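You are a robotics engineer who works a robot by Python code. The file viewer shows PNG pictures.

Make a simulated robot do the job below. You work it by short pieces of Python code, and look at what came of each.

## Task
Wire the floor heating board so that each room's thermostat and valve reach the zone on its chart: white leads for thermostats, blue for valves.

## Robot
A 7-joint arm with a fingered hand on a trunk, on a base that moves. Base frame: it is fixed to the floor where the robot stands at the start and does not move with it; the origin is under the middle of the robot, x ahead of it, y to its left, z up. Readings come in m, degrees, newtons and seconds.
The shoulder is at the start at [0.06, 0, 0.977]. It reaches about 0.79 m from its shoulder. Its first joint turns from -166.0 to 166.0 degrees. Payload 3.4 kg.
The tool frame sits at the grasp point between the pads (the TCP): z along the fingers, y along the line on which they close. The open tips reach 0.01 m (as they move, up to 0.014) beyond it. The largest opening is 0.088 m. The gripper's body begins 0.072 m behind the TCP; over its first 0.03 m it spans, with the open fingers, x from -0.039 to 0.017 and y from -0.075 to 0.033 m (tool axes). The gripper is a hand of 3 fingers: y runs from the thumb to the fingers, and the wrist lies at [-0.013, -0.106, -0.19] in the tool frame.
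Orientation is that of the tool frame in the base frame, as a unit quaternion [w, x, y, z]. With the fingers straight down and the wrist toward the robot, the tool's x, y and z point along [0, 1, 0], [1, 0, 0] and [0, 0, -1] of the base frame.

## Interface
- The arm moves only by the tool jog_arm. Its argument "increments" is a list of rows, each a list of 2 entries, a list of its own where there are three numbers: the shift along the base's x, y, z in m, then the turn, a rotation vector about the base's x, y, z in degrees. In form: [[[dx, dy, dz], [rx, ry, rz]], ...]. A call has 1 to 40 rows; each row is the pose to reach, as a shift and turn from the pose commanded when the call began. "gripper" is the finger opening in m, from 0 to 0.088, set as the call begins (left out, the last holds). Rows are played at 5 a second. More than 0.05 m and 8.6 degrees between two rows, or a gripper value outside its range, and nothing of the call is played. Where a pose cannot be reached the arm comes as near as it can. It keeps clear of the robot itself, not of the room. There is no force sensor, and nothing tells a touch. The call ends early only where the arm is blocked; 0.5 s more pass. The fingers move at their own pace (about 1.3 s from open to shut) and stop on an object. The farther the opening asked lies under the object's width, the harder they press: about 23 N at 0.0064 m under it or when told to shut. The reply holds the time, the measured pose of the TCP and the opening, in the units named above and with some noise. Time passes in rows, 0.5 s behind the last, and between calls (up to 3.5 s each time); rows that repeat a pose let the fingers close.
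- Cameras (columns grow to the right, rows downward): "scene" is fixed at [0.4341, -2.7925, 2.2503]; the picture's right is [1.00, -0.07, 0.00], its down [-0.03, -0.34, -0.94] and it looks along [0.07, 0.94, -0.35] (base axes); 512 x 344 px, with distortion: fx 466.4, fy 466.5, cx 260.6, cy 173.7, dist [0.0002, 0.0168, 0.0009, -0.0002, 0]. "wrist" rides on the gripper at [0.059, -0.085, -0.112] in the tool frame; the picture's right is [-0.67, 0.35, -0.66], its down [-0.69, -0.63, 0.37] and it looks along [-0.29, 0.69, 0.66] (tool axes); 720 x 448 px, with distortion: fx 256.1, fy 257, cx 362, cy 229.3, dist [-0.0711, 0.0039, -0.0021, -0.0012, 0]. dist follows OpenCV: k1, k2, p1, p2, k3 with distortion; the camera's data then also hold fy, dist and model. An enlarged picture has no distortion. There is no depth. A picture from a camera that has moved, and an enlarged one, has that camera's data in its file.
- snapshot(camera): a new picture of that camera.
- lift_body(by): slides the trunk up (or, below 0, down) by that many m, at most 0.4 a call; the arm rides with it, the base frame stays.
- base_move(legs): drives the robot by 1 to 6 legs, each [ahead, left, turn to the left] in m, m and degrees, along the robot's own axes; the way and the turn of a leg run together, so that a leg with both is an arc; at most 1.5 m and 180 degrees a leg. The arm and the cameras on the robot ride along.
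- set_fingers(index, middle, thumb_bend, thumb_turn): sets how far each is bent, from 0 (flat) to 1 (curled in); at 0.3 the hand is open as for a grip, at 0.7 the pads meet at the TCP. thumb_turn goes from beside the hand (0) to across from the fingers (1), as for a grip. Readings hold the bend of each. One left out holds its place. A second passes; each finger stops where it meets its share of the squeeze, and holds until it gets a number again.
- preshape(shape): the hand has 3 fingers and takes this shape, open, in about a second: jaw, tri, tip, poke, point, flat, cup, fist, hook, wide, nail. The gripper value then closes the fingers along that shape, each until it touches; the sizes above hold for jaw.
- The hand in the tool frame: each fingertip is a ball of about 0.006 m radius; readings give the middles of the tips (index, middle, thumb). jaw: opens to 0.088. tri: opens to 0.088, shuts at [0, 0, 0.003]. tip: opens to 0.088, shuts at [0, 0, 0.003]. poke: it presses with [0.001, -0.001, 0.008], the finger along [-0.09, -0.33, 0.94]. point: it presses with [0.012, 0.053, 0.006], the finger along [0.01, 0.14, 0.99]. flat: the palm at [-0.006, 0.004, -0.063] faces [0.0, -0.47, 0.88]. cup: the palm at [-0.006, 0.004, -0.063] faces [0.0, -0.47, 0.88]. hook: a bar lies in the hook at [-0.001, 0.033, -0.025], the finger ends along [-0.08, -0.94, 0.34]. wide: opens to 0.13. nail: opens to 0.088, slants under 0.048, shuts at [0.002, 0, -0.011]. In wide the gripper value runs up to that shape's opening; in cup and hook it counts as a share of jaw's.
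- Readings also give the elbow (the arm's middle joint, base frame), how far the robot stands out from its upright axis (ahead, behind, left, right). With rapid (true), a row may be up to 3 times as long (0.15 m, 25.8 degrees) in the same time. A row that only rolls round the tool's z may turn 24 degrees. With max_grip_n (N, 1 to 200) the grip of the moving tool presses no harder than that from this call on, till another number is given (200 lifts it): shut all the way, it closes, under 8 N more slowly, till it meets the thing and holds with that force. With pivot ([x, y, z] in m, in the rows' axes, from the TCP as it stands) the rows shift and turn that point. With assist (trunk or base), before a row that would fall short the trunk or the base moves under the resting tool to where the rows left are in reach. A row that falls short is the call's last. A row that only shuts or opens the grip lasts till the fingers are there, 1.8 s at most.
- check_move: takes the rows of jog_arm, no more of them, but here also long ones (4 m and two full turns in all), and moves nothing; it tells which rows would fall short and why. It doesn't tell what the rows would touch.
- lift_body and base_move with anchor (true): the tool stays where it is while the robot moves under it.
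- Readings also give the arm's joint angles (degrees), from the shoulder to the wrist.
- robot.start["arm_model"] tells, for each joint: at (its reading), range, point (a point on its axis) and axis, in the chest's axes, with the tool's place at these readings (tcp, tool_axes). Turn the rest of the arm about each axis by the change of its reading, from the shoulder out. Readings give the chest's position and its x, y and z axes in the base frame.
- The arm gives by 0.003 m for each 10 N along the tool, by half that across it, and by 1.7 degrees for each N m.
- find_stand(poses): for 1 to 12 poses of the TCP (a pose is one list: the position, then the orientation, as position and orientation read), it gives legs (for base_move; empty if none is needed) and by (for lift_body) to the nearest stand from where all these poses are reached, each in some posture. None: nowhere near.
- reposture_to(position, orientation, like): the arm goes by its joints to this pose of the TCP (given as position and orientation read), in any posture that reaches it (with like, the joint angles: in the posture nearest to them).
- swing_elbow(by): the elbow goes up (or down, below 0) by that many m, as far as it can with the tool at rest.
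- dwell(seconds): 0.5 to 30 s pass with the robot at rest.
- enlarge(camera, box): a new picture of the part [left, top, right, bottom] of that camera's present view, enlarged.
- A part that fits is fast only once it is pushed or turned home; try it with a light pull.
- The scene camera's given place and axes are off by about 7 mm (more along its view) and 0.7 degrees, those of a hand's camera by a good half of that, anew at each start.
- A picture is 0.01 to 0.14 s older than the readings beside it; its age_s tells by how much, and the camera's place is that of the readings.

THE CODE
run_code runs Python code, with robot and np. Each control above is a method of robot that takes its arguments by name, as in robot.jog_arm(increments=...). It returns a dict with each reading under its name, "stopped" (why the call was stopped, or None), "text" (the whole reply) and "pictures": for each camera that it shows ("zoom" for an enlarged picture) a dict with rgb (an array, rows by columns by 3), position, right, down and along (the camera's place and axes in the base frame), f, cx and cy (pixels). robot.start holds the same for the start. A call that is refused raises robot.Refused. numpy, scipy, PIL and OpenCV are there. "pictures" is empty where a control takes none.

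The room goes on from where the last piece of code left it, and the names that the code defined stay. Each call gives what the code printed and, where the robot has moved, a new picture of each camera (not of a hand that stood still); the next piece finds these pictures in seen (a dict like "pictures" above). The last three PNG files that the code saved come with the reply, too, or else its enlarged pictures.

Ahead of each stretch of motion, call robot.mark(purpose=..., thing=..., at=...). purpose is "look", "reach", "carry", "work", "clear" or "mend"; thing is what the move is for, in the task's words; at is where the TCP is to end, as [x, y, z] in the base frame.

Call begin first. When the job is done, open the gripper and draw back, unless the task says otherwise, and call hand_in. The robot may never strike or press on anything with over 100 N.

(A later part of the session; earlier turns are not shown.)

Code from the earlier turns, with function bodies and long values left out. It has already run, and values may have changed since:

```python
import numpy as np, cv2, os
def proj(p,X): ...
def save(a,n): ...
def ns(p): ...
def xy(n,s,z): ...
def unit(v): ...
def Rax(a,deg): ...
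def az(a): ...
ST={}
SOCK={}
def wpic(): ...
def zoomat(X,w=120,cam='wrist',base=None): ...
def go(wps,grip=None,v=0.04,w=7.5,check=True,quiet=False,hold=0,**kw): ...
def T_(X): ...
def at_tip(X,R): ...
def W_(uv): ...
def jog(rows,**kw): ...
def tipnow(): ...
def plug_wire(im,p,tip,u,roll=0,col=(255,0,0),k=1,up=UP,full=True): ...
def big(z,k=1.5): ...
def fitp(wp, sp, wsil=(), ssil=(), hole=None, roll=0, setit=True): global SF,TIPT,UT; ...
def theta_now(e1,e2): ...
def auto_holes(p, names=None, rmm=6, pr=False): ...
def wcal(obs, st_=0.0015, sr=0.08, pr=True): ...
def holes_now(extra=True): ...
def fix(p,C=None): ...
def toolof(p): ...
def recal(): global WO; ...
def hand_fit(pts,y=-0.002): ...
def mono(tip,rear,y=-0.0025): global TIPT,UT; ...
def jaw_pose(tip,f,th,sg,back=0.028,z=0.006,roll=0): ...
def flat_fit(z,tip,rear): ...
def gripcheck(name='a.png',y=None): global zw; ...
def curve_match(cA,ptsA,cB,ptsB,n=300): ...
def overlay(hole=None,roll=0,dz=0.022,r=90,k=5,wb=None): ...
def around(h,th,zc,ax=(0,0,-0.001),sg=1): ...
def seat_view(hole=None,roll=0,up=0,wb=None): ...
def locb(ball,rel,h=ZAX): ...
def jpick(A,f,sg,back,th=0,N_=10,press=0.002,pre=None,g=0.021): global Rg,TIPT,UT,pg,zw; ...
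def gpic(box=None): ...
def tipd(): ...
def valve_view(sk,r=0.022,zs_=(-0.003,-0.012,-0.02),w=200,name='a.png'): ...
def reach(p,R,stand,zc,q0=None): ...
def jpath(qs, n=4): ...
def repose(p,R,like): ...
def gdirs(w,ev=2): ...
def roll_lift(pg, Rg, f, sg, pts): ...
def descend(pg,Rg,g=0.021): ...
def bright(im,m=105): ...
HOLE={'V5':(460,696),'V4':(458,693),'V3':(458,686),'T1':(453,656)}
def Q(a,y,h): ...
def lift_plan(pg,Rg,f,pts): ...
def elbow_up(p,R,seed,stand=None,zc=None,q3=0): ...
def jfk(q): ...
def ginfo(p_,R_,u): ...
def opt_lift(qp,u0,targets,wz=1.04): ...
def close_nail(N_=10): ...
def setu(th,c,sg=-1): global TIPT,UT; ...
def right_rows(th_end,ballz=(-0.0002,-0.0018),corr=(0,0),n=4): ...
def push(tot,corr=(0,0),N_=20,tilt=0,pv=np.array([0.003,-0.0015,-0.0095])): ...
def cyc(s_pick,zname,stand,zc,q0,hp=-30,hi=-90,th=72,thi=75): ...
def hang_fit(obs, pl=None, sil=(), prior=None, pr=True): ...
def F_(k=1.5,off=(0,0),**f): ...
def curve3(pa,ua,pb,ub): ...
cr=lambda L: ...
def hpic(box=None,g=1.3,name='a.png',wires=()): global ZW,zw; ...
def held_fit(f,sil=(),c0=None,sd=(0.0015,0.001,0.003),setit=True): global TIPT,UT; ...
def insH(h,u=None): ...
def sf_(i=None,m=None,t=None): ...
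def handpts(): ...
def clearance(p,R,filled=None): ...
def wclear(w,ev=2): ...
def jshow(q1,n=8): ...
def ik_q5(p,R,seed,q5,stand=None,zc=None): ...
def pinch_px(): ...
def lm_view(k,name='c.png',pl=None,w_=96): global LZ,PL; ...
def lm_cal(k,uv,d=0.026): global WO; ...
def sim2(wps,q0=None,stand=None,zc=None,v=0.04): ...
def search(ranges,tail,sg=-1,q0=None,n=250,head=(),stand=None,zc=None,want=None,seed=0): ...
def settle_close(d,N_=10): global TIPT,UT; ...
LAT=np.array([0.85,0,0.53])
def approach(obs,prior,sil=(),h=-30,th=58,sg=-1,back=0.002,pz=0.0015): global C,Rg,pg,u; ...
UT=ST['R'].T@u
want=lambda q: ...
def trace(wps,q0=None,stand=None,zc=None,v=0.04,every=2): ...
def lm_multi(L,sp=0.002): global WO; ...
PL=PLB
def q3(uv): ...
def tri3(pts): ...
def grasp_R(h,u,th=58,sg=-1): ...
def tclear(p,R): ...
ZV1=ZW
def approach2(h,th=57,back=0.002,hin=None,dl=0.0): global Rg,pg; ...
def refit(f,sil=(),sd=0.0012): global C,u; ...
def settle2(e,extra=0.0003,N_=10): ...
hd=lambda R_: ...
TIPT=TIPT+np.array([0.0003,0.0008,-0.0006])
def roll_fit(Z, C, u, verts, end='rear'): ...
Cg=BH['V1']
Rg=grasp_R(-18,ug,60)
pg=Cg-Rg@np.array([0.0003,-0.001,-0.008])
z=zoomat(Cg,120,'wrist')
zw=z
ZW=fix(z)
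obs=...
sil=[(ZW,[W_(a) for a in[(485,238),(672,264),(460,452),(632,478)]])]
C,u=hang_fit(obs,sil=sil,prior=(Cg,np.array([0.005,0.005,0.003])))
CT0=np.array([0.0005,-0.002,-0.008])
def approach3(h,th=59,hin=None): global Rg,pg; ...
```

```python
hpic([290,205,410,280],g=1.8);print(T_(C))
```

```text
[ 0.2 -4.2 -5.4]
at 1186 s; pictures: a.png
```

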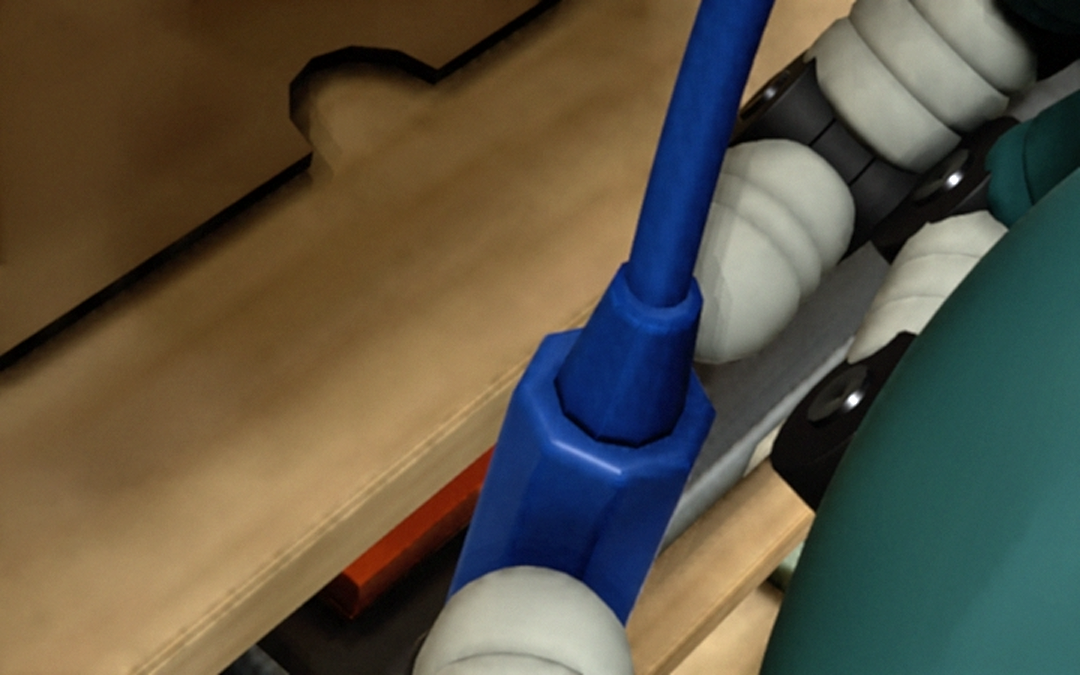

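```python
hpic([290,205,410,280],g=1.8,name='b.png');print(T_(C))
e=refit(dict(rel=(658,291),rear=(620,394)),[(519,381),(714,413),(452,590),(630,617)],sd=0.0008)
```

```text
[ 0.2 -4.2 -5.4]
C [ 0.4705 -0.4007  0.6179] u [-0.01  0.04 -1.  ] sd [0.2 0.5 0.7] [0.01 0.03 0.01] cost 3.3
C tool [ 0.9 -2.9 -6.1] u tool [-0.504 -0.041  0.863] off: lat 1.35 y -0.9 axial 1.47
at 1186 s; pictures: b.png, a.png
```

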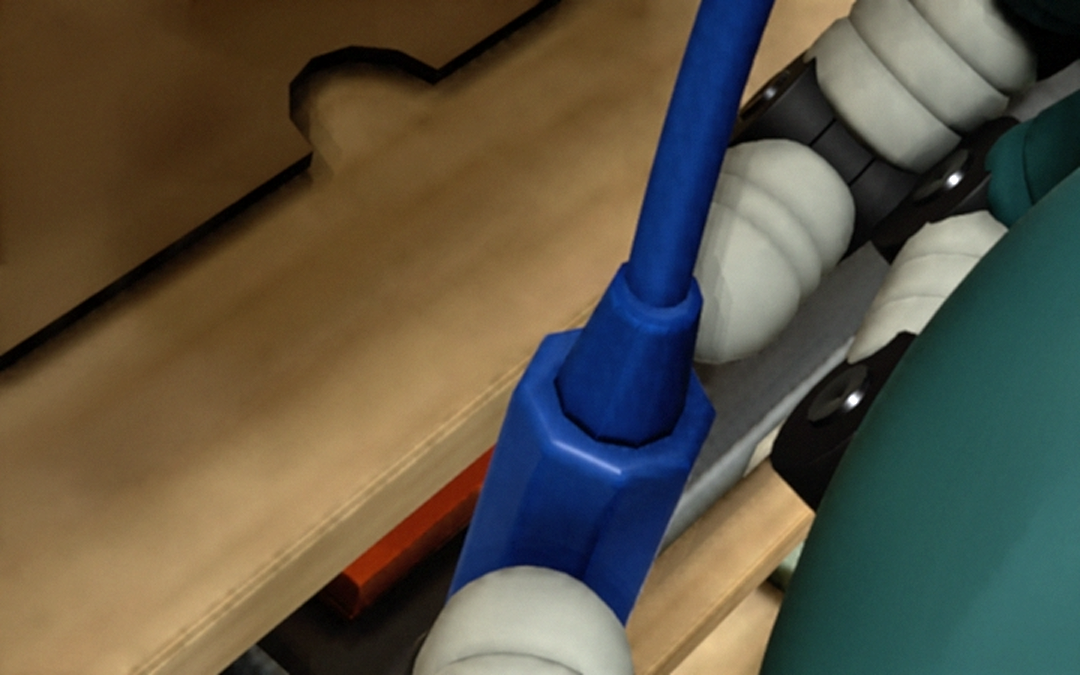

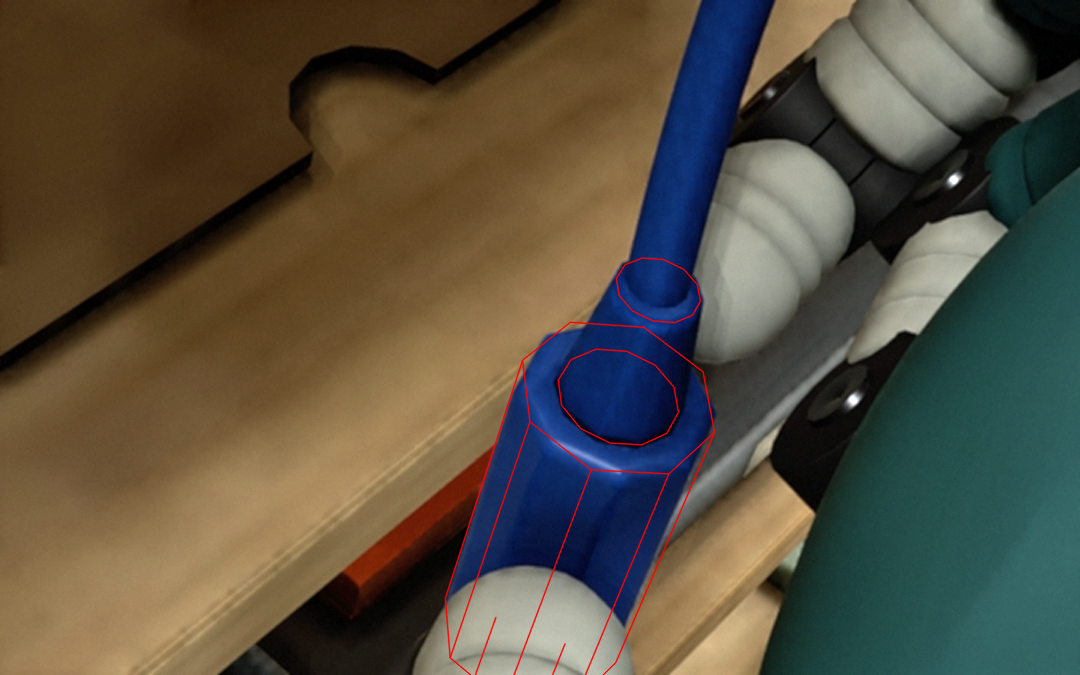

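```python
ut=ST['R'].T@u;d=ST['R']@(LAT*0.0012+np.array([0,-0.0015,0])+ut*0.0006)
settle_close(d);hpic([290,205,410,280],g=1.7,wires=[(tipnow()-ST['R']@UT*(PL['pin']+0.013),ST['R']@UT)])
```

```text
t 1188.3 stop None tcp ns [ 0.4746 -0.3999  0.6105] gap 0.0081 q [8.2, 83.4, 2.3, 92.0, 35.5, -43.6, 37.9] elbow [ 0.28 -0.33  1.08] base [-0.037 -0.296] 0.1
  tips [[0.0028, 0.0093, -0.0105], [-0.0068, -0.0033, -0.0457], [0.0011, -0.0132, -0.0119]] bend [0.74, 0.97, 0.5, 1.0] out [0.524, 0.278, 0.266, 0.279]
tipd 22.5
at 1188 s; pictures: scene, wrist, a.png
```

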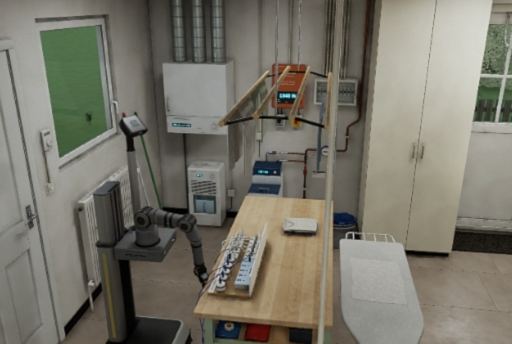

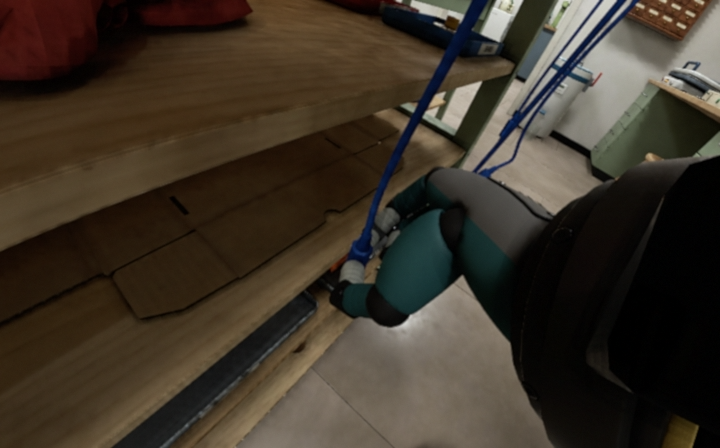

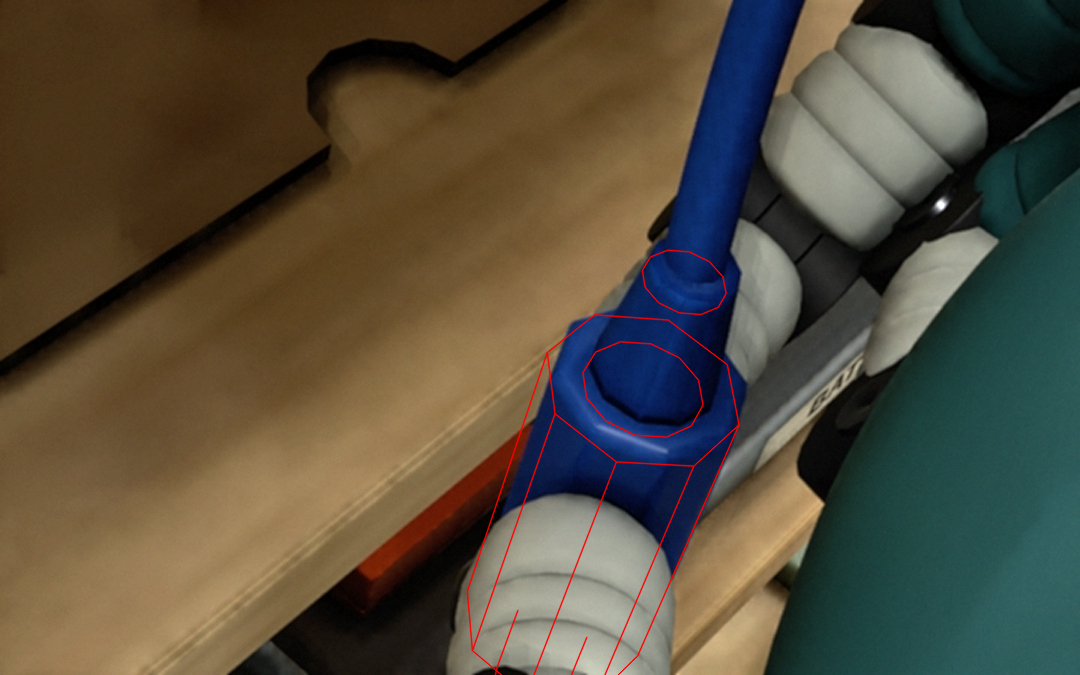

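```python
hpic([290,205,410,280],g=1.7)
TIPT=TIPT-LAT*0.0005-UT*0.0008
sk=SOCK['ZV2']
for h in(-10,-20,-30,-40,-50):
    Rh=insH(h);print(h,clearance(at_tip(sk-[0,0,0.0098],Rh),Rh))
```

```text
-10 {'ring': ('V1', 15), 'drum': ('V1', 63), 'cam': ('chart', 74), 'body': ('V1', 22), 'fing': ('ZV1', 0), 'brk': ('V1', 88)}
-20 {'ring': ('V1', 16), 'drum': ('V1', 61), 'cam': ('ZT5', 85), 'body': ('V1', 13), 'fing': ('ZV1', 7), 'brk': ('V1', 83)}
-30 {'ring': ('V2', 15), 'drum': ('V1', 60), 'cam': ('V1', 87), 'body': ('V1', 13), 'fing': ('floor', 12), 'brk': ('V1', 81)}
-40 {'ring': ('V2', 10), 'drum': ('V2', 66), 'cam': ('V1', 79), 'body': ('V2', 17), 'fing': ('floor', 12), 'brk': ('V1', 82)}
-50 {'ring': ('V2', 11), 'drum': ('V2', 63), 'cam': ('V1', 72), 'body': ('V2', 7), 'fing': ('chart', 10), 'brk': ('V2', 79)}
at 1188 s; pictures: a.png
```

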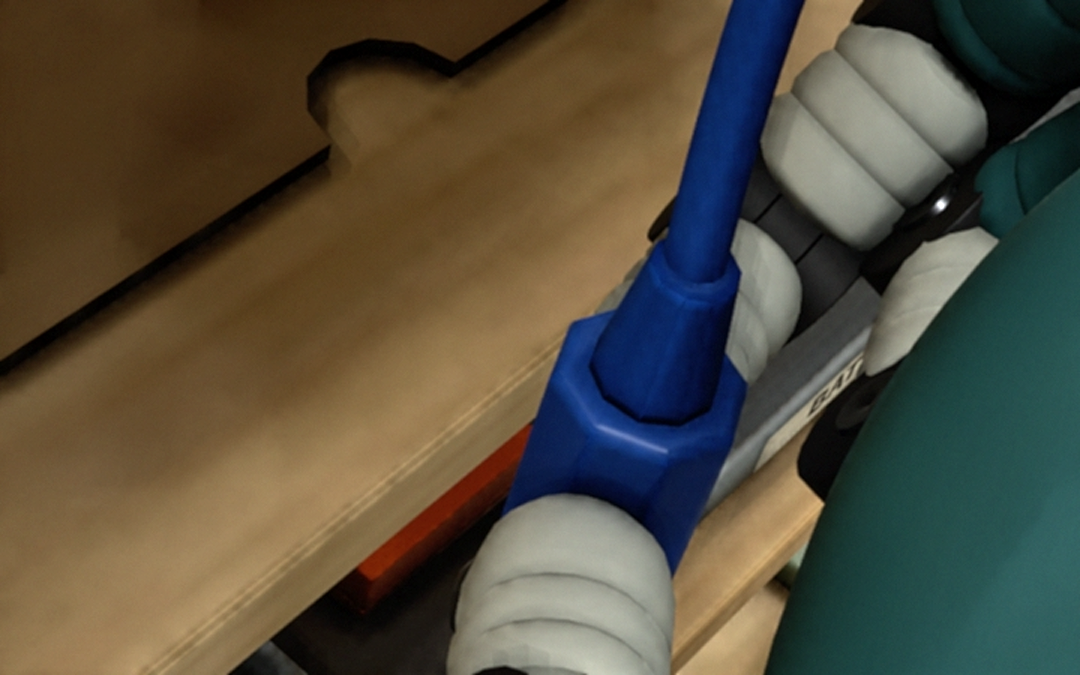

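```python
Rh=insH(-33);ph=at_tip(sk+[0,0,0.008],Rh)
head=[(ST['p']+az(-5)*0.04+[0,0,0.025],ST['R'])]
wp,r=search([[(0.372,0.39),(-0.45,-0.37),(0.80,0.88),(-45,-5),(55,75)],[(0.39,0.41),(-0.50,-0.40),(1.04,1.08),(-45,0),(55,75)],[(0.52,0.55),(-0.51,-0.46),(1.12,1.135),(-38,-20),(55,65)]],[(ph+xy(0.0,-0.02,0.09),Rh),(ph,Rh)],head=head,n=250,want=lambda q:300*(q[1]<0))
trace(wp[:-2],every=3)
assert r['jump']<22 and r['margin']>=4
robot.mark(purpose='carry',thing='blue lead of the BATH valve',at=ph.tolist())
go(wp[:-2],v=0.04);print(tipd())
sk0=sk;sk=tipnow().copy();overlay(None,wb=[290,205,410,280],dz=0.018);sk=sk0
z=zoomat(xy(0.52,-0.47,1.02),100,'scene');save(big(z),'c.png')
```

```text
[[0.381, -0.45, 0.85, -37.898, 67.726], [0.408, -0.425, 1.062, -42.273, 71.924], [0.536, -0.485, 1.125, -33.014, 63.226]] {'q': [15.0, 51.0, -7.0, 67.0, -1.0, 15.0, 51.0], 'err': np.float64(0.0), 'margin': 6, 'jump': 10, 'travel': 519}
0 [ 0.465 -0.399  0.616] [9.0, 82.0, 2.0, 96.0, 34.0, -45.0, 40.0] elb [ 0.28 -0.33  1.08] wr [ 0.33 -0.33  0.77] hand-table 72
3 [ 0.406 -0.418  0.694] [13.0, 63.0, -1.0, 121.0, 19.0, -49.0, 44.0] elb [ 0.26 -0.35  1.17] wr [ 0.27 -0.36  0.86] hand-table 76
6 [ 0.384 -0.446  0.803] [19.0, 35.0, -7.0, 137.0, 0.0, -35.0, 42.0] elb [ 0.19 -0.36  1.27] wr [ 0.25 -0.41  0.97] hand-table 50
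9 [ 0.384 -0.445  0.918] [21.0, 7.0, -7.0, 141.0, -10.0, -10.0, 41.0] elb [ 0.08 -0.32  1.33] wr [ 0.25 -0.41  1.09] hand-table 82
12 [ 0.399 -0.429  1.031] [18.0, -10.0, -4.0, 132.0, -10.0, 17.0, 41.0] elb [ 0.01 -0.3   1.34] wr [ 0.27 -0.4   1.21] hand-table 175
15 [ 0.47  -0.45   1.108] [18.0, -1.0, -3.0, 109.0, -7.0, 29.0, 45.0] elb [ 0.05 -0.31  1.34] wr [ 0.34 -0.42  1.28] hand-table 240
18 [ 0.536 -0.485  1.125] [19.0, 13.0, -4.0, 90.0, -3.0, 32.0, 46.0] elb [ 0.11 -0.33  1.33] wr [ 0.4  -0.45  1.29] hand-table 256
t 1192.7 stop None tcp ns [ 0.5343 -0.4849  1.1279] gap 0.0074 q [28.8, 13.5, 8.2, 89.2, -9.3, 33.3, 50.1] elbow [ 0.1  -0.34  1.33] base [-0.037 -0.296] 0.1
  tips [[0.0037, 0.0083, -0.01], [-0.0072, -0.0025, -0.0492], [0.0021, -0.0128, -0.0116]] bend [0.74, 1.0, 0.5, 1.0] out [0.595, 0.278, 0.266, 0.279]
  err mm [-1.4  0.2  2.8] deg [-0.09 -0.06  0.15] rows 19
21.1
sock in wrist pic [531.3106 695.5273] in scene pic [456.4428 648.8484]
tip-sock [0. 0. 0.] u [-0.0723 -0.0004 -0.9974]
at 1193 s; pictures: scene, wrist, a.png, b.png, c.png
```

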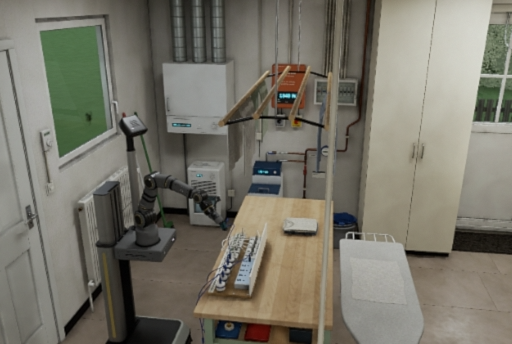

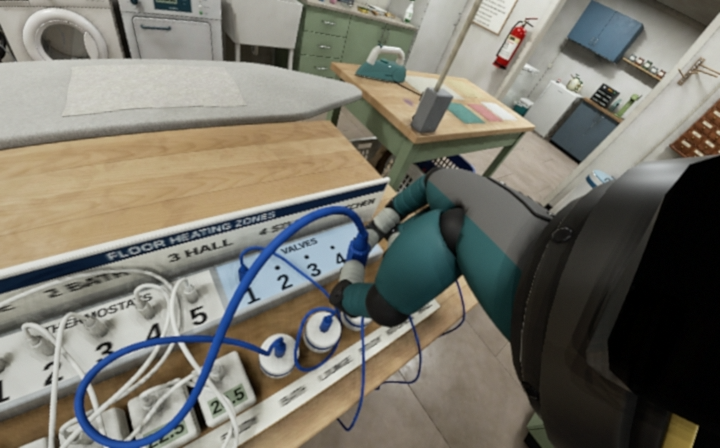

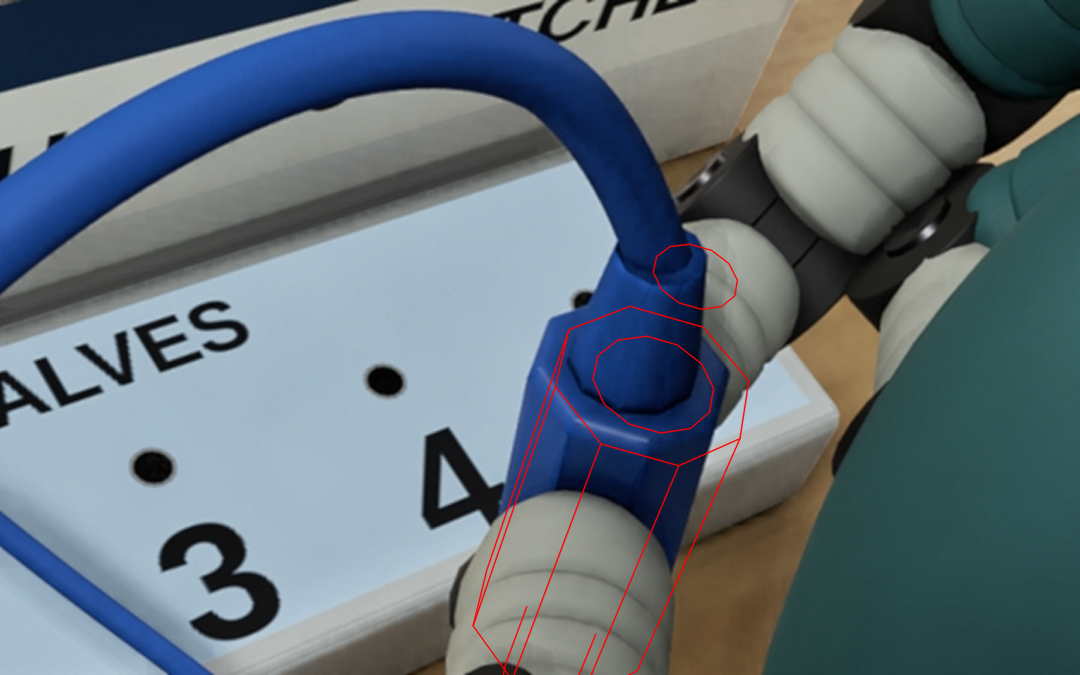

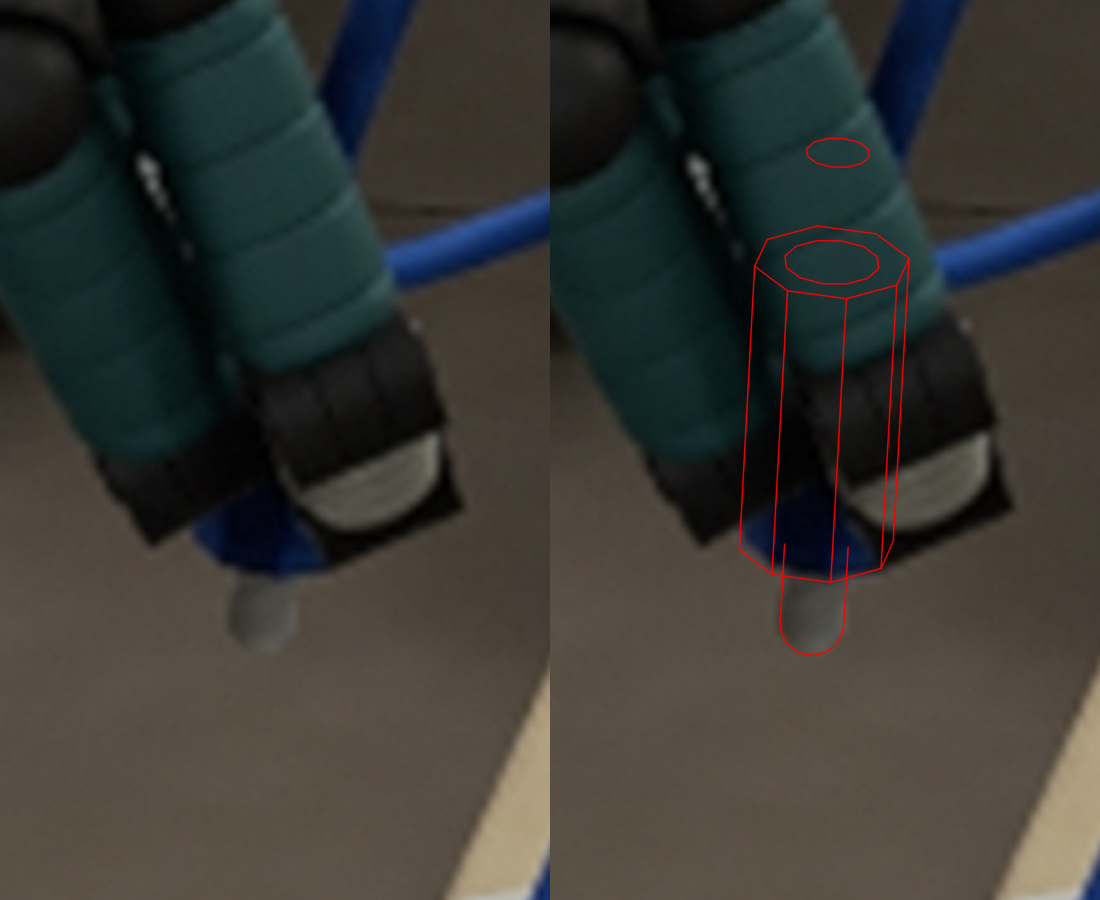

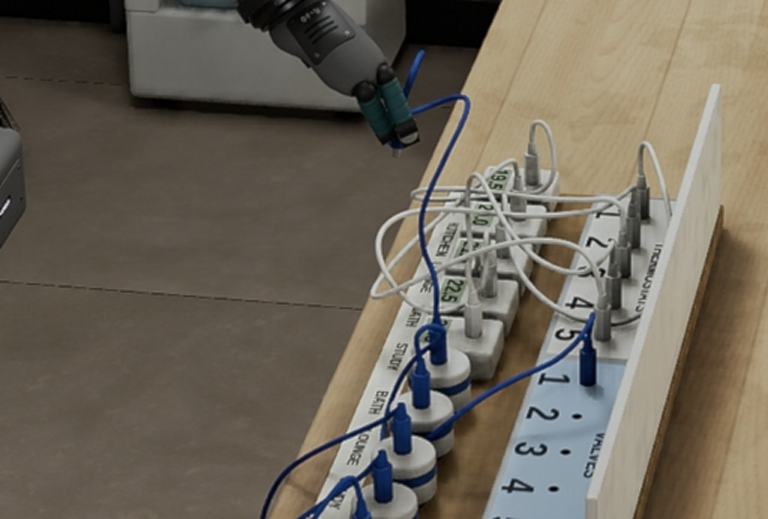

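```python
sk=tipnow().copy()
T,u=fitp(dict(rel=(661,256),rear=(634,365)),dict(ball=(462,620),front=(467,540)))
sk=SOCK['ZV2']
Rh=insH(-33);R2=Rax(Rh[:,1],1.5)@Rh
Rh=R2 if R2[2,2]<Rh[2,2] else Rax(Rh[:,1],-1.5)@Rh
ph=at_tip(sk+[0,0,0.007],Rh);print(ns(Rh@UT),clearance(ph-[0,0,0.0168],Rh))
w=[(ph+xy(-0.005,-0.02,0.095),Rh),(ph+xy(0.008,-0.018,0.045),Rh),(ph+xy(0.007,-0.014,0.012),Rh),(ph,Rh)];print(sim2(w));wclear(w)
```

```text
res [-0.   0.2  0.1 -0.2 -0.   0.1 -0.6 -0.2  0.7]
u ns [-0.0973 -0.0906 -0.9911] u tool [-0.5638  0.0207  0.8256] th 55.7 tip tool [-11.6  -0.9   9.9] tip-sock [ 0.3 -2.2  1.3] sd [0.33 1.05 0.57]
[-0.0219 -0.0143 -0.9997] {'ring': ('V2', 10), 'drum': ('V1', 64), 'cam': ('V1', 86), 'body': ('V1', 18), 'fing': ('floor', 9), 'brk': ('V1', 83)}
{'q': [23.0, 52.0, 4.0, 65.0, -10.0, 16.0, 55.0], 'err': np.float64(0.0), 'margin': 54, 'jump': 9, 'travel': 121}
0 tip [-115.    9.  181.] {'ring': ('V1', 223), 'drum': ('V1', 285), 'cam': ('V1', 271), 'body': ('V3', 197), 'fing': ('V2', 158), 'brk': ('V1', 269)}
2 tip [-60.  -9. 159.] {'ring': ('V2', 185), 'drum': ('V1', 244), 'cam': ('V1', 240), 'body': ('V3', 167), 'fing': ('V1', 141), 'brk': ('V2', 240)}
4 tip [ -8. -20. 108.] {'ring': ('V2', 123), 'drum': ('V2', 179), 'cam': ('V1', 192), 'body': ('V2', 114), 'fing': ('chart', 76), 'brk': ('V2', 189)}
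6 tip [  8. -17.  36.] {'ring': ('V2', 53), 'drum': ('V2', 106), 'cam': ('V1', 127), 'body': ('V2', 49), 'fing': ('chart', 15), 'brk': ('V2', 124)}
8 tip [ 0. -0.  7.] {'ring': ('V2', 25), 'drum': ('V1', 79), 'cam': ('V1', 101), 'body': ('V1', 24), 'fing': ('ZV1', 18), 'brk': ('V1', 97)}
8 tip [ 0. -0.  7.] {'ring': ('V2', 25), 'drum': ('V1', 79), 'cam': ('V1', 101), 'body': ('V1', 24), 'fing': ('ZV1', 18), 'brk': ('V1', 97)}
at 1193 s; pictures: a.png, b.png
```

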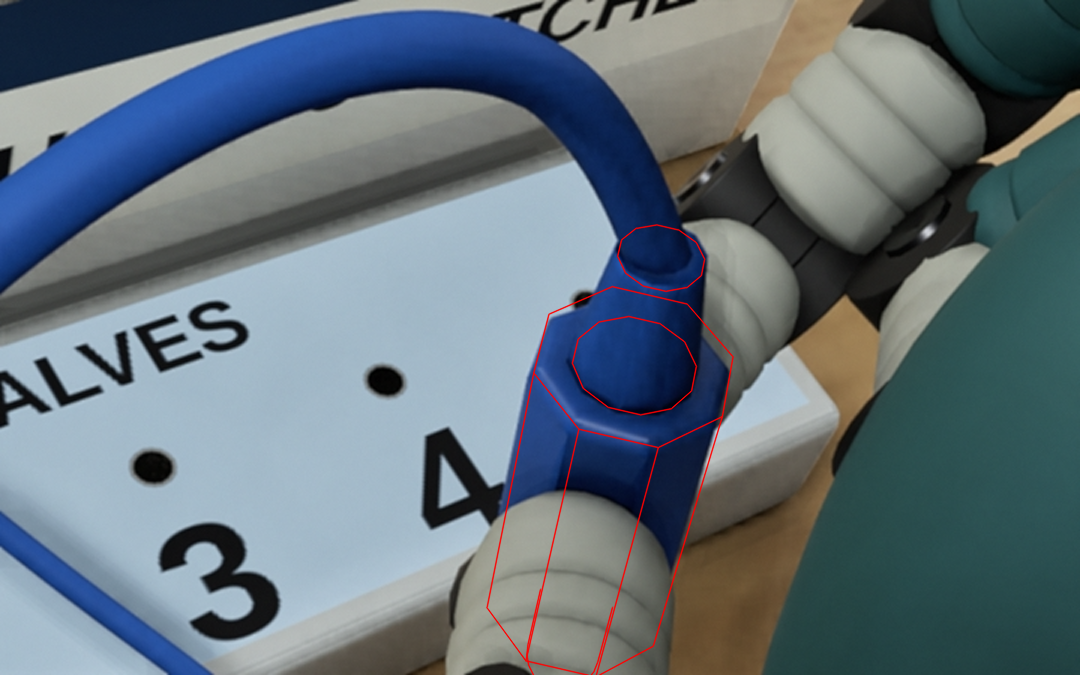

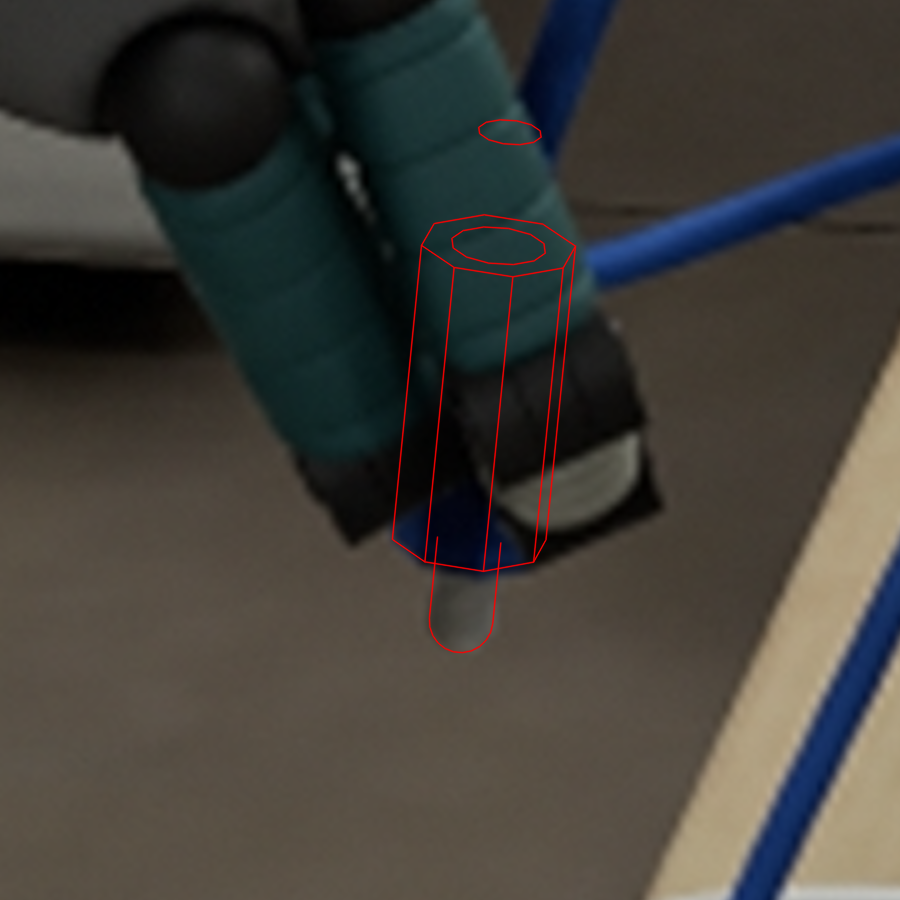

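```python
Rh=insH(-29);R2=Rax(Rh[:,1],1.5)@Rh
Rh=R2 if R2[2,2]<Rh[2,2] else Rax(Rh[:,1],-1.5)@Rh
ph=at_tip(sk+[0,0,0.007],Rh);print(clearance(ph-[0,0,0.0168],Rh))
w=[(ph+xy(-0.005,-0.02,0.095),Rh),(ph+xy(0.008,-0.018,0.045),Rh),(ph+xy(0.007,-0.014,0.012),Rh),(ph,Rh)]
go(w,v=0.03);print(tipd())
overlay(None,wb=[290,205,410,280]);lm_view('ZV1');LZ4=LZ
```

```text
{'ring': ('V2', 12), 'drum': ('V1', 62), 'cam': ('V1', 88), 'body': ('V1', 13), 'fing': ('floor', 9), 'brk': ('V1', 82)}
t 1195.3 stop None tcp ns [ 0.6609 -0.4994  0.9496] gap 0.0066 q [17.3, 51.6, -2.2, 65.6, -11.9, 16.0, 64.6] elbow [ 0.24 -0.37  1.22] base [-0.037 -0.296] 0.1
  tips [[0.0037, 0.0083, -0.01], [-0.0072, -0.0025, -0.0492], [0.0012, -0.0128, -0.0112]] bend [0.74, 1.0, 0.5, 1.0] out [0.717, 0.278, 0.266, 0.279]
  err mm [ 0.6  0.1 -2.1] deg [-0.3  -0.37 -0.03] rows 11
21.1
sock in wrist pic [554.542  713.1123] in scene pic [451.364  678.4142]
tip-sock [0.7 0.1 4.9] u [-0.0156 -0.0164 -0.9997]
mm per px 0.0590890367303685
at 1196 s; pictures: scene, wrist, a.png, b.png, c.png
```

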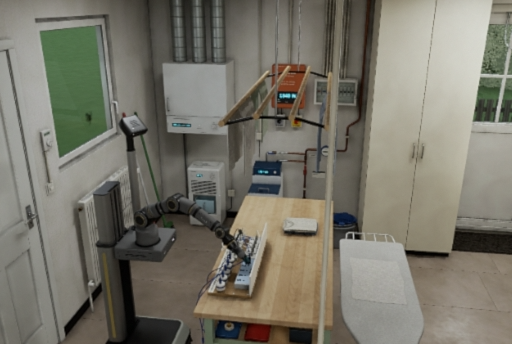

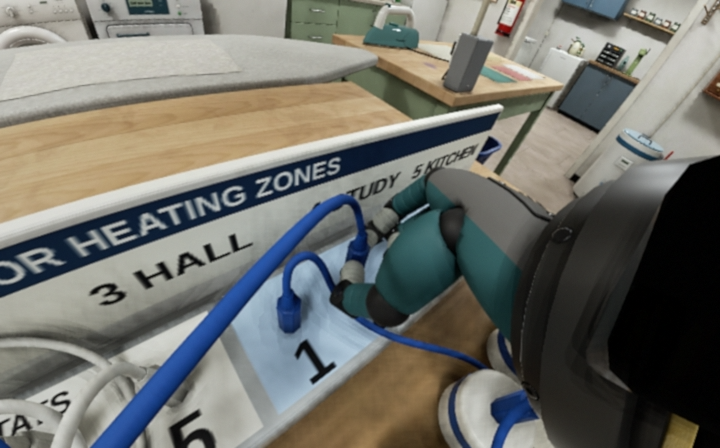

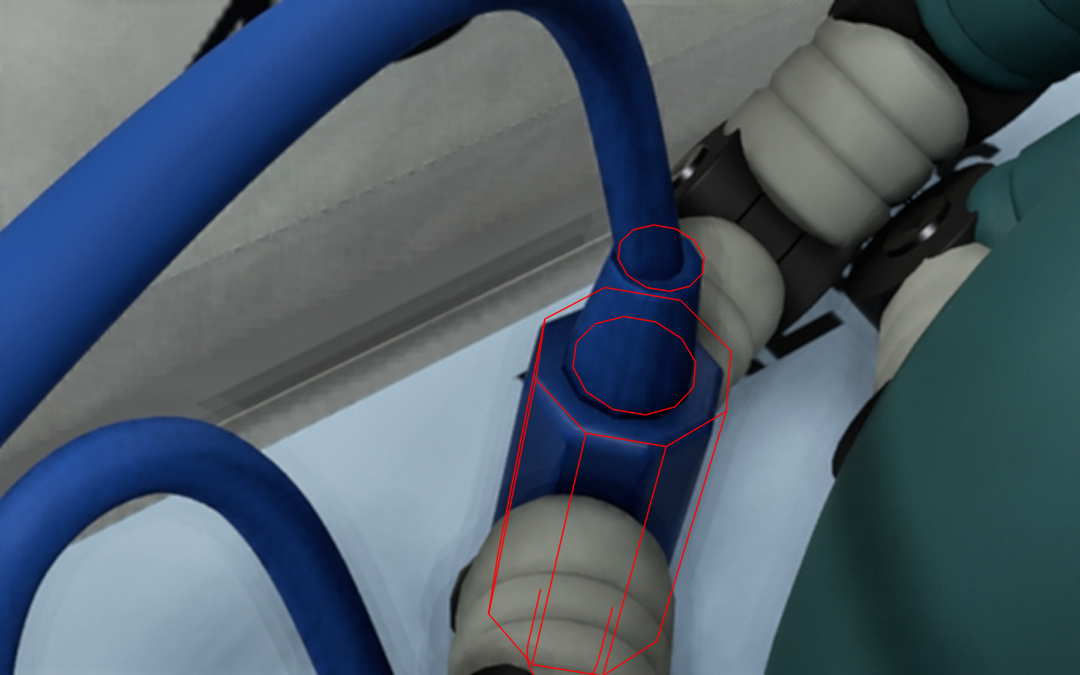

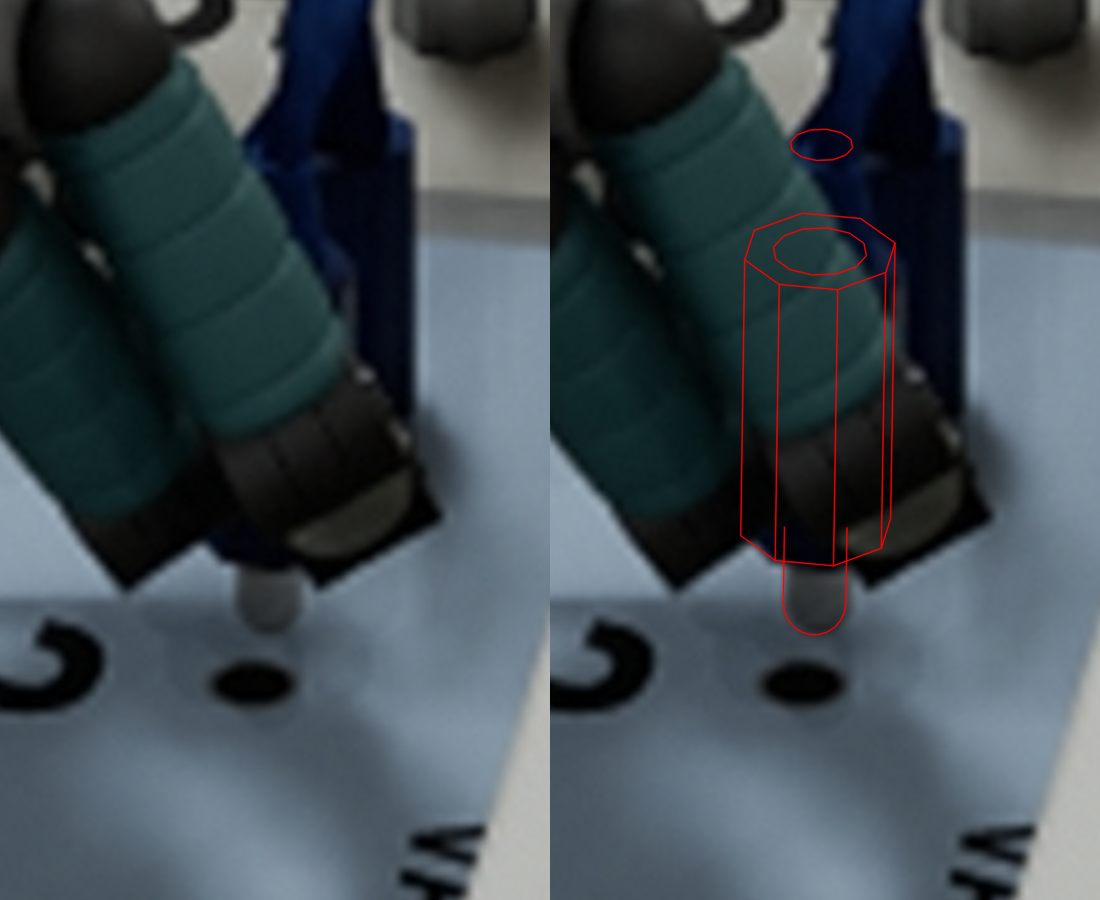

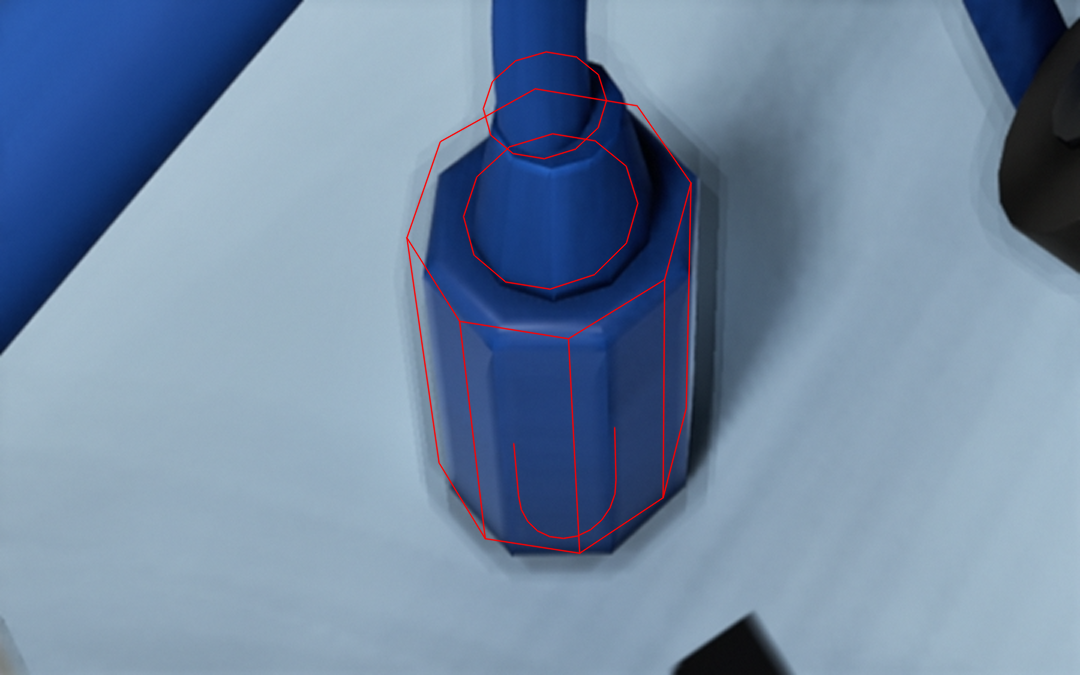

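```python
HOLE['ZV2']=(452,683)
lm_multi([(LZ4,'ZV1',(562,220),0.026)])
T,u=fitp(dict(rel=(657,259),rear=(628,368)),dict(ball=(468,602),front=(470,527)),hole=HOLE['ZV2'])
```

```text
ZV1 [0.64 0.2  0.24]
WO += [0.63 0.2  0.23]
res [-0.  -0.1 -0.1  0.2  0.2 -0.1 -0.   0.   0.1]
u ns [-0.0338  0.0199 -0.9992] u tool [-0.5624 -0.0199  0.8266] th 55.8 tip tool [-11.7  -2.3  10.8] tip-sock [1.  1.6 4.4] sd [0.3  1.15 0.66]
at 1196 s; pictures: a.png, b.png
```

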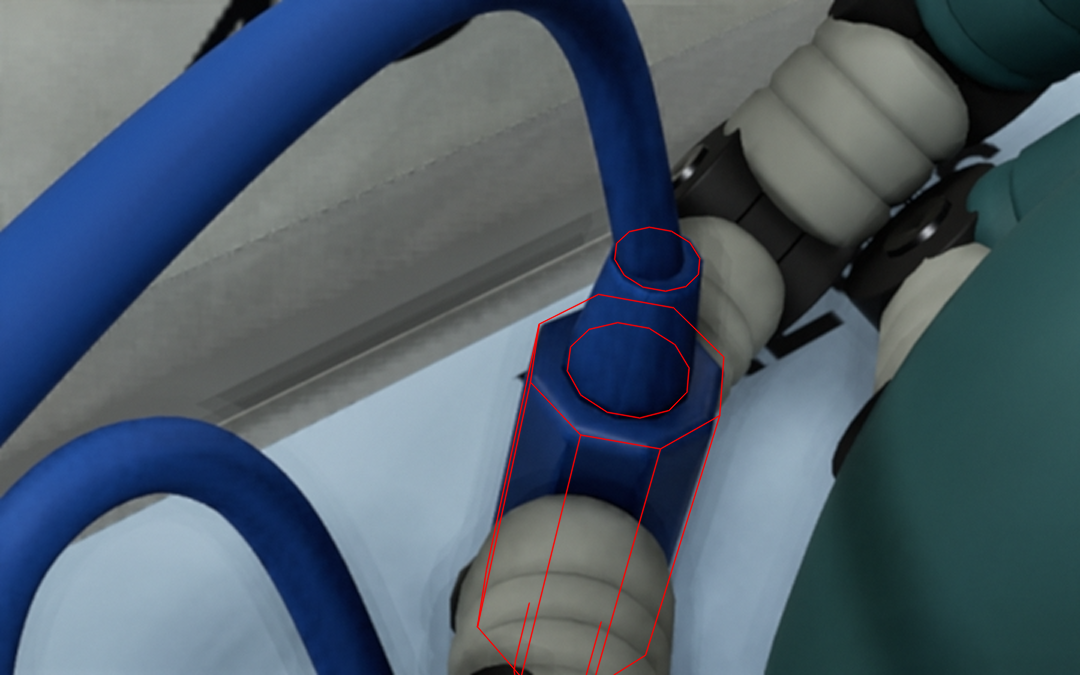

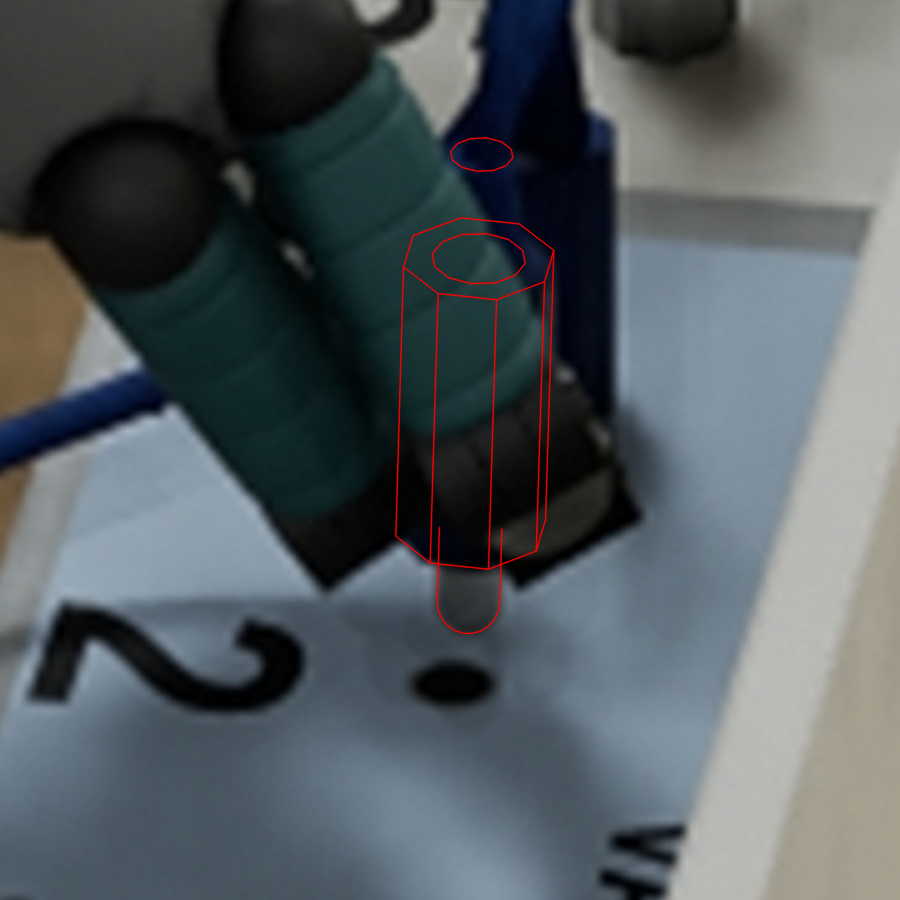

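```python
robot.mark(purpose='work',thing='blue lead of the BATH valve into zone 2',at=(at_tip(sk-[0,0,0.0098],ST['R'])).tolist())
c=xy(-1.15,-1.1,0)*1e-3;c2=xy(-1.6,-1.0,0)*1e-3;p0=ST['p'].copy()
jog([c+[0,0,-0.0012],c+[0,0,-0.0032],c+[0,0,-0.005],(c+c2)/2+[0,0,-0.007],c2+[0,0,-0.0087]])
print((ns(ST['p']-p0)*1e3).round(1),tipd())
overlay(HOLE['ZV2'],wb=[290,205,410,280])
```

```text
t 1196.9 stop None tcp ns [ 0.6617 -0.5016  0.9433] gap 0.0065 q [17.4, 52.3, -2.4, 65.8, -11.8, 15.1, 64.6] elbow [ 0.24 -0.37  1.21] base [-0.037 -0.296] 0.1
  tips [[0.0037, 0.0083, -0.01], [-0.0072, -0.0025, -0.0492], [0.0018, -0.0127, -0.0119]] bend [0.74, 1.0, 0.5, 1.0] out [0.715, 0.278, 0.266, 0.279]
[ 0.2 -2.3 -6.6] 20.999999999999996
sock in wrist pic [552.0045 690.8251] in scene pic [451.364  678.4142]
tip-sock [ 1.2 -0.7 -2.2] u [-0.0339  0.0192 -0.9992]
at 1197 s; pictures: scene, wrist, a.png, b.png
```

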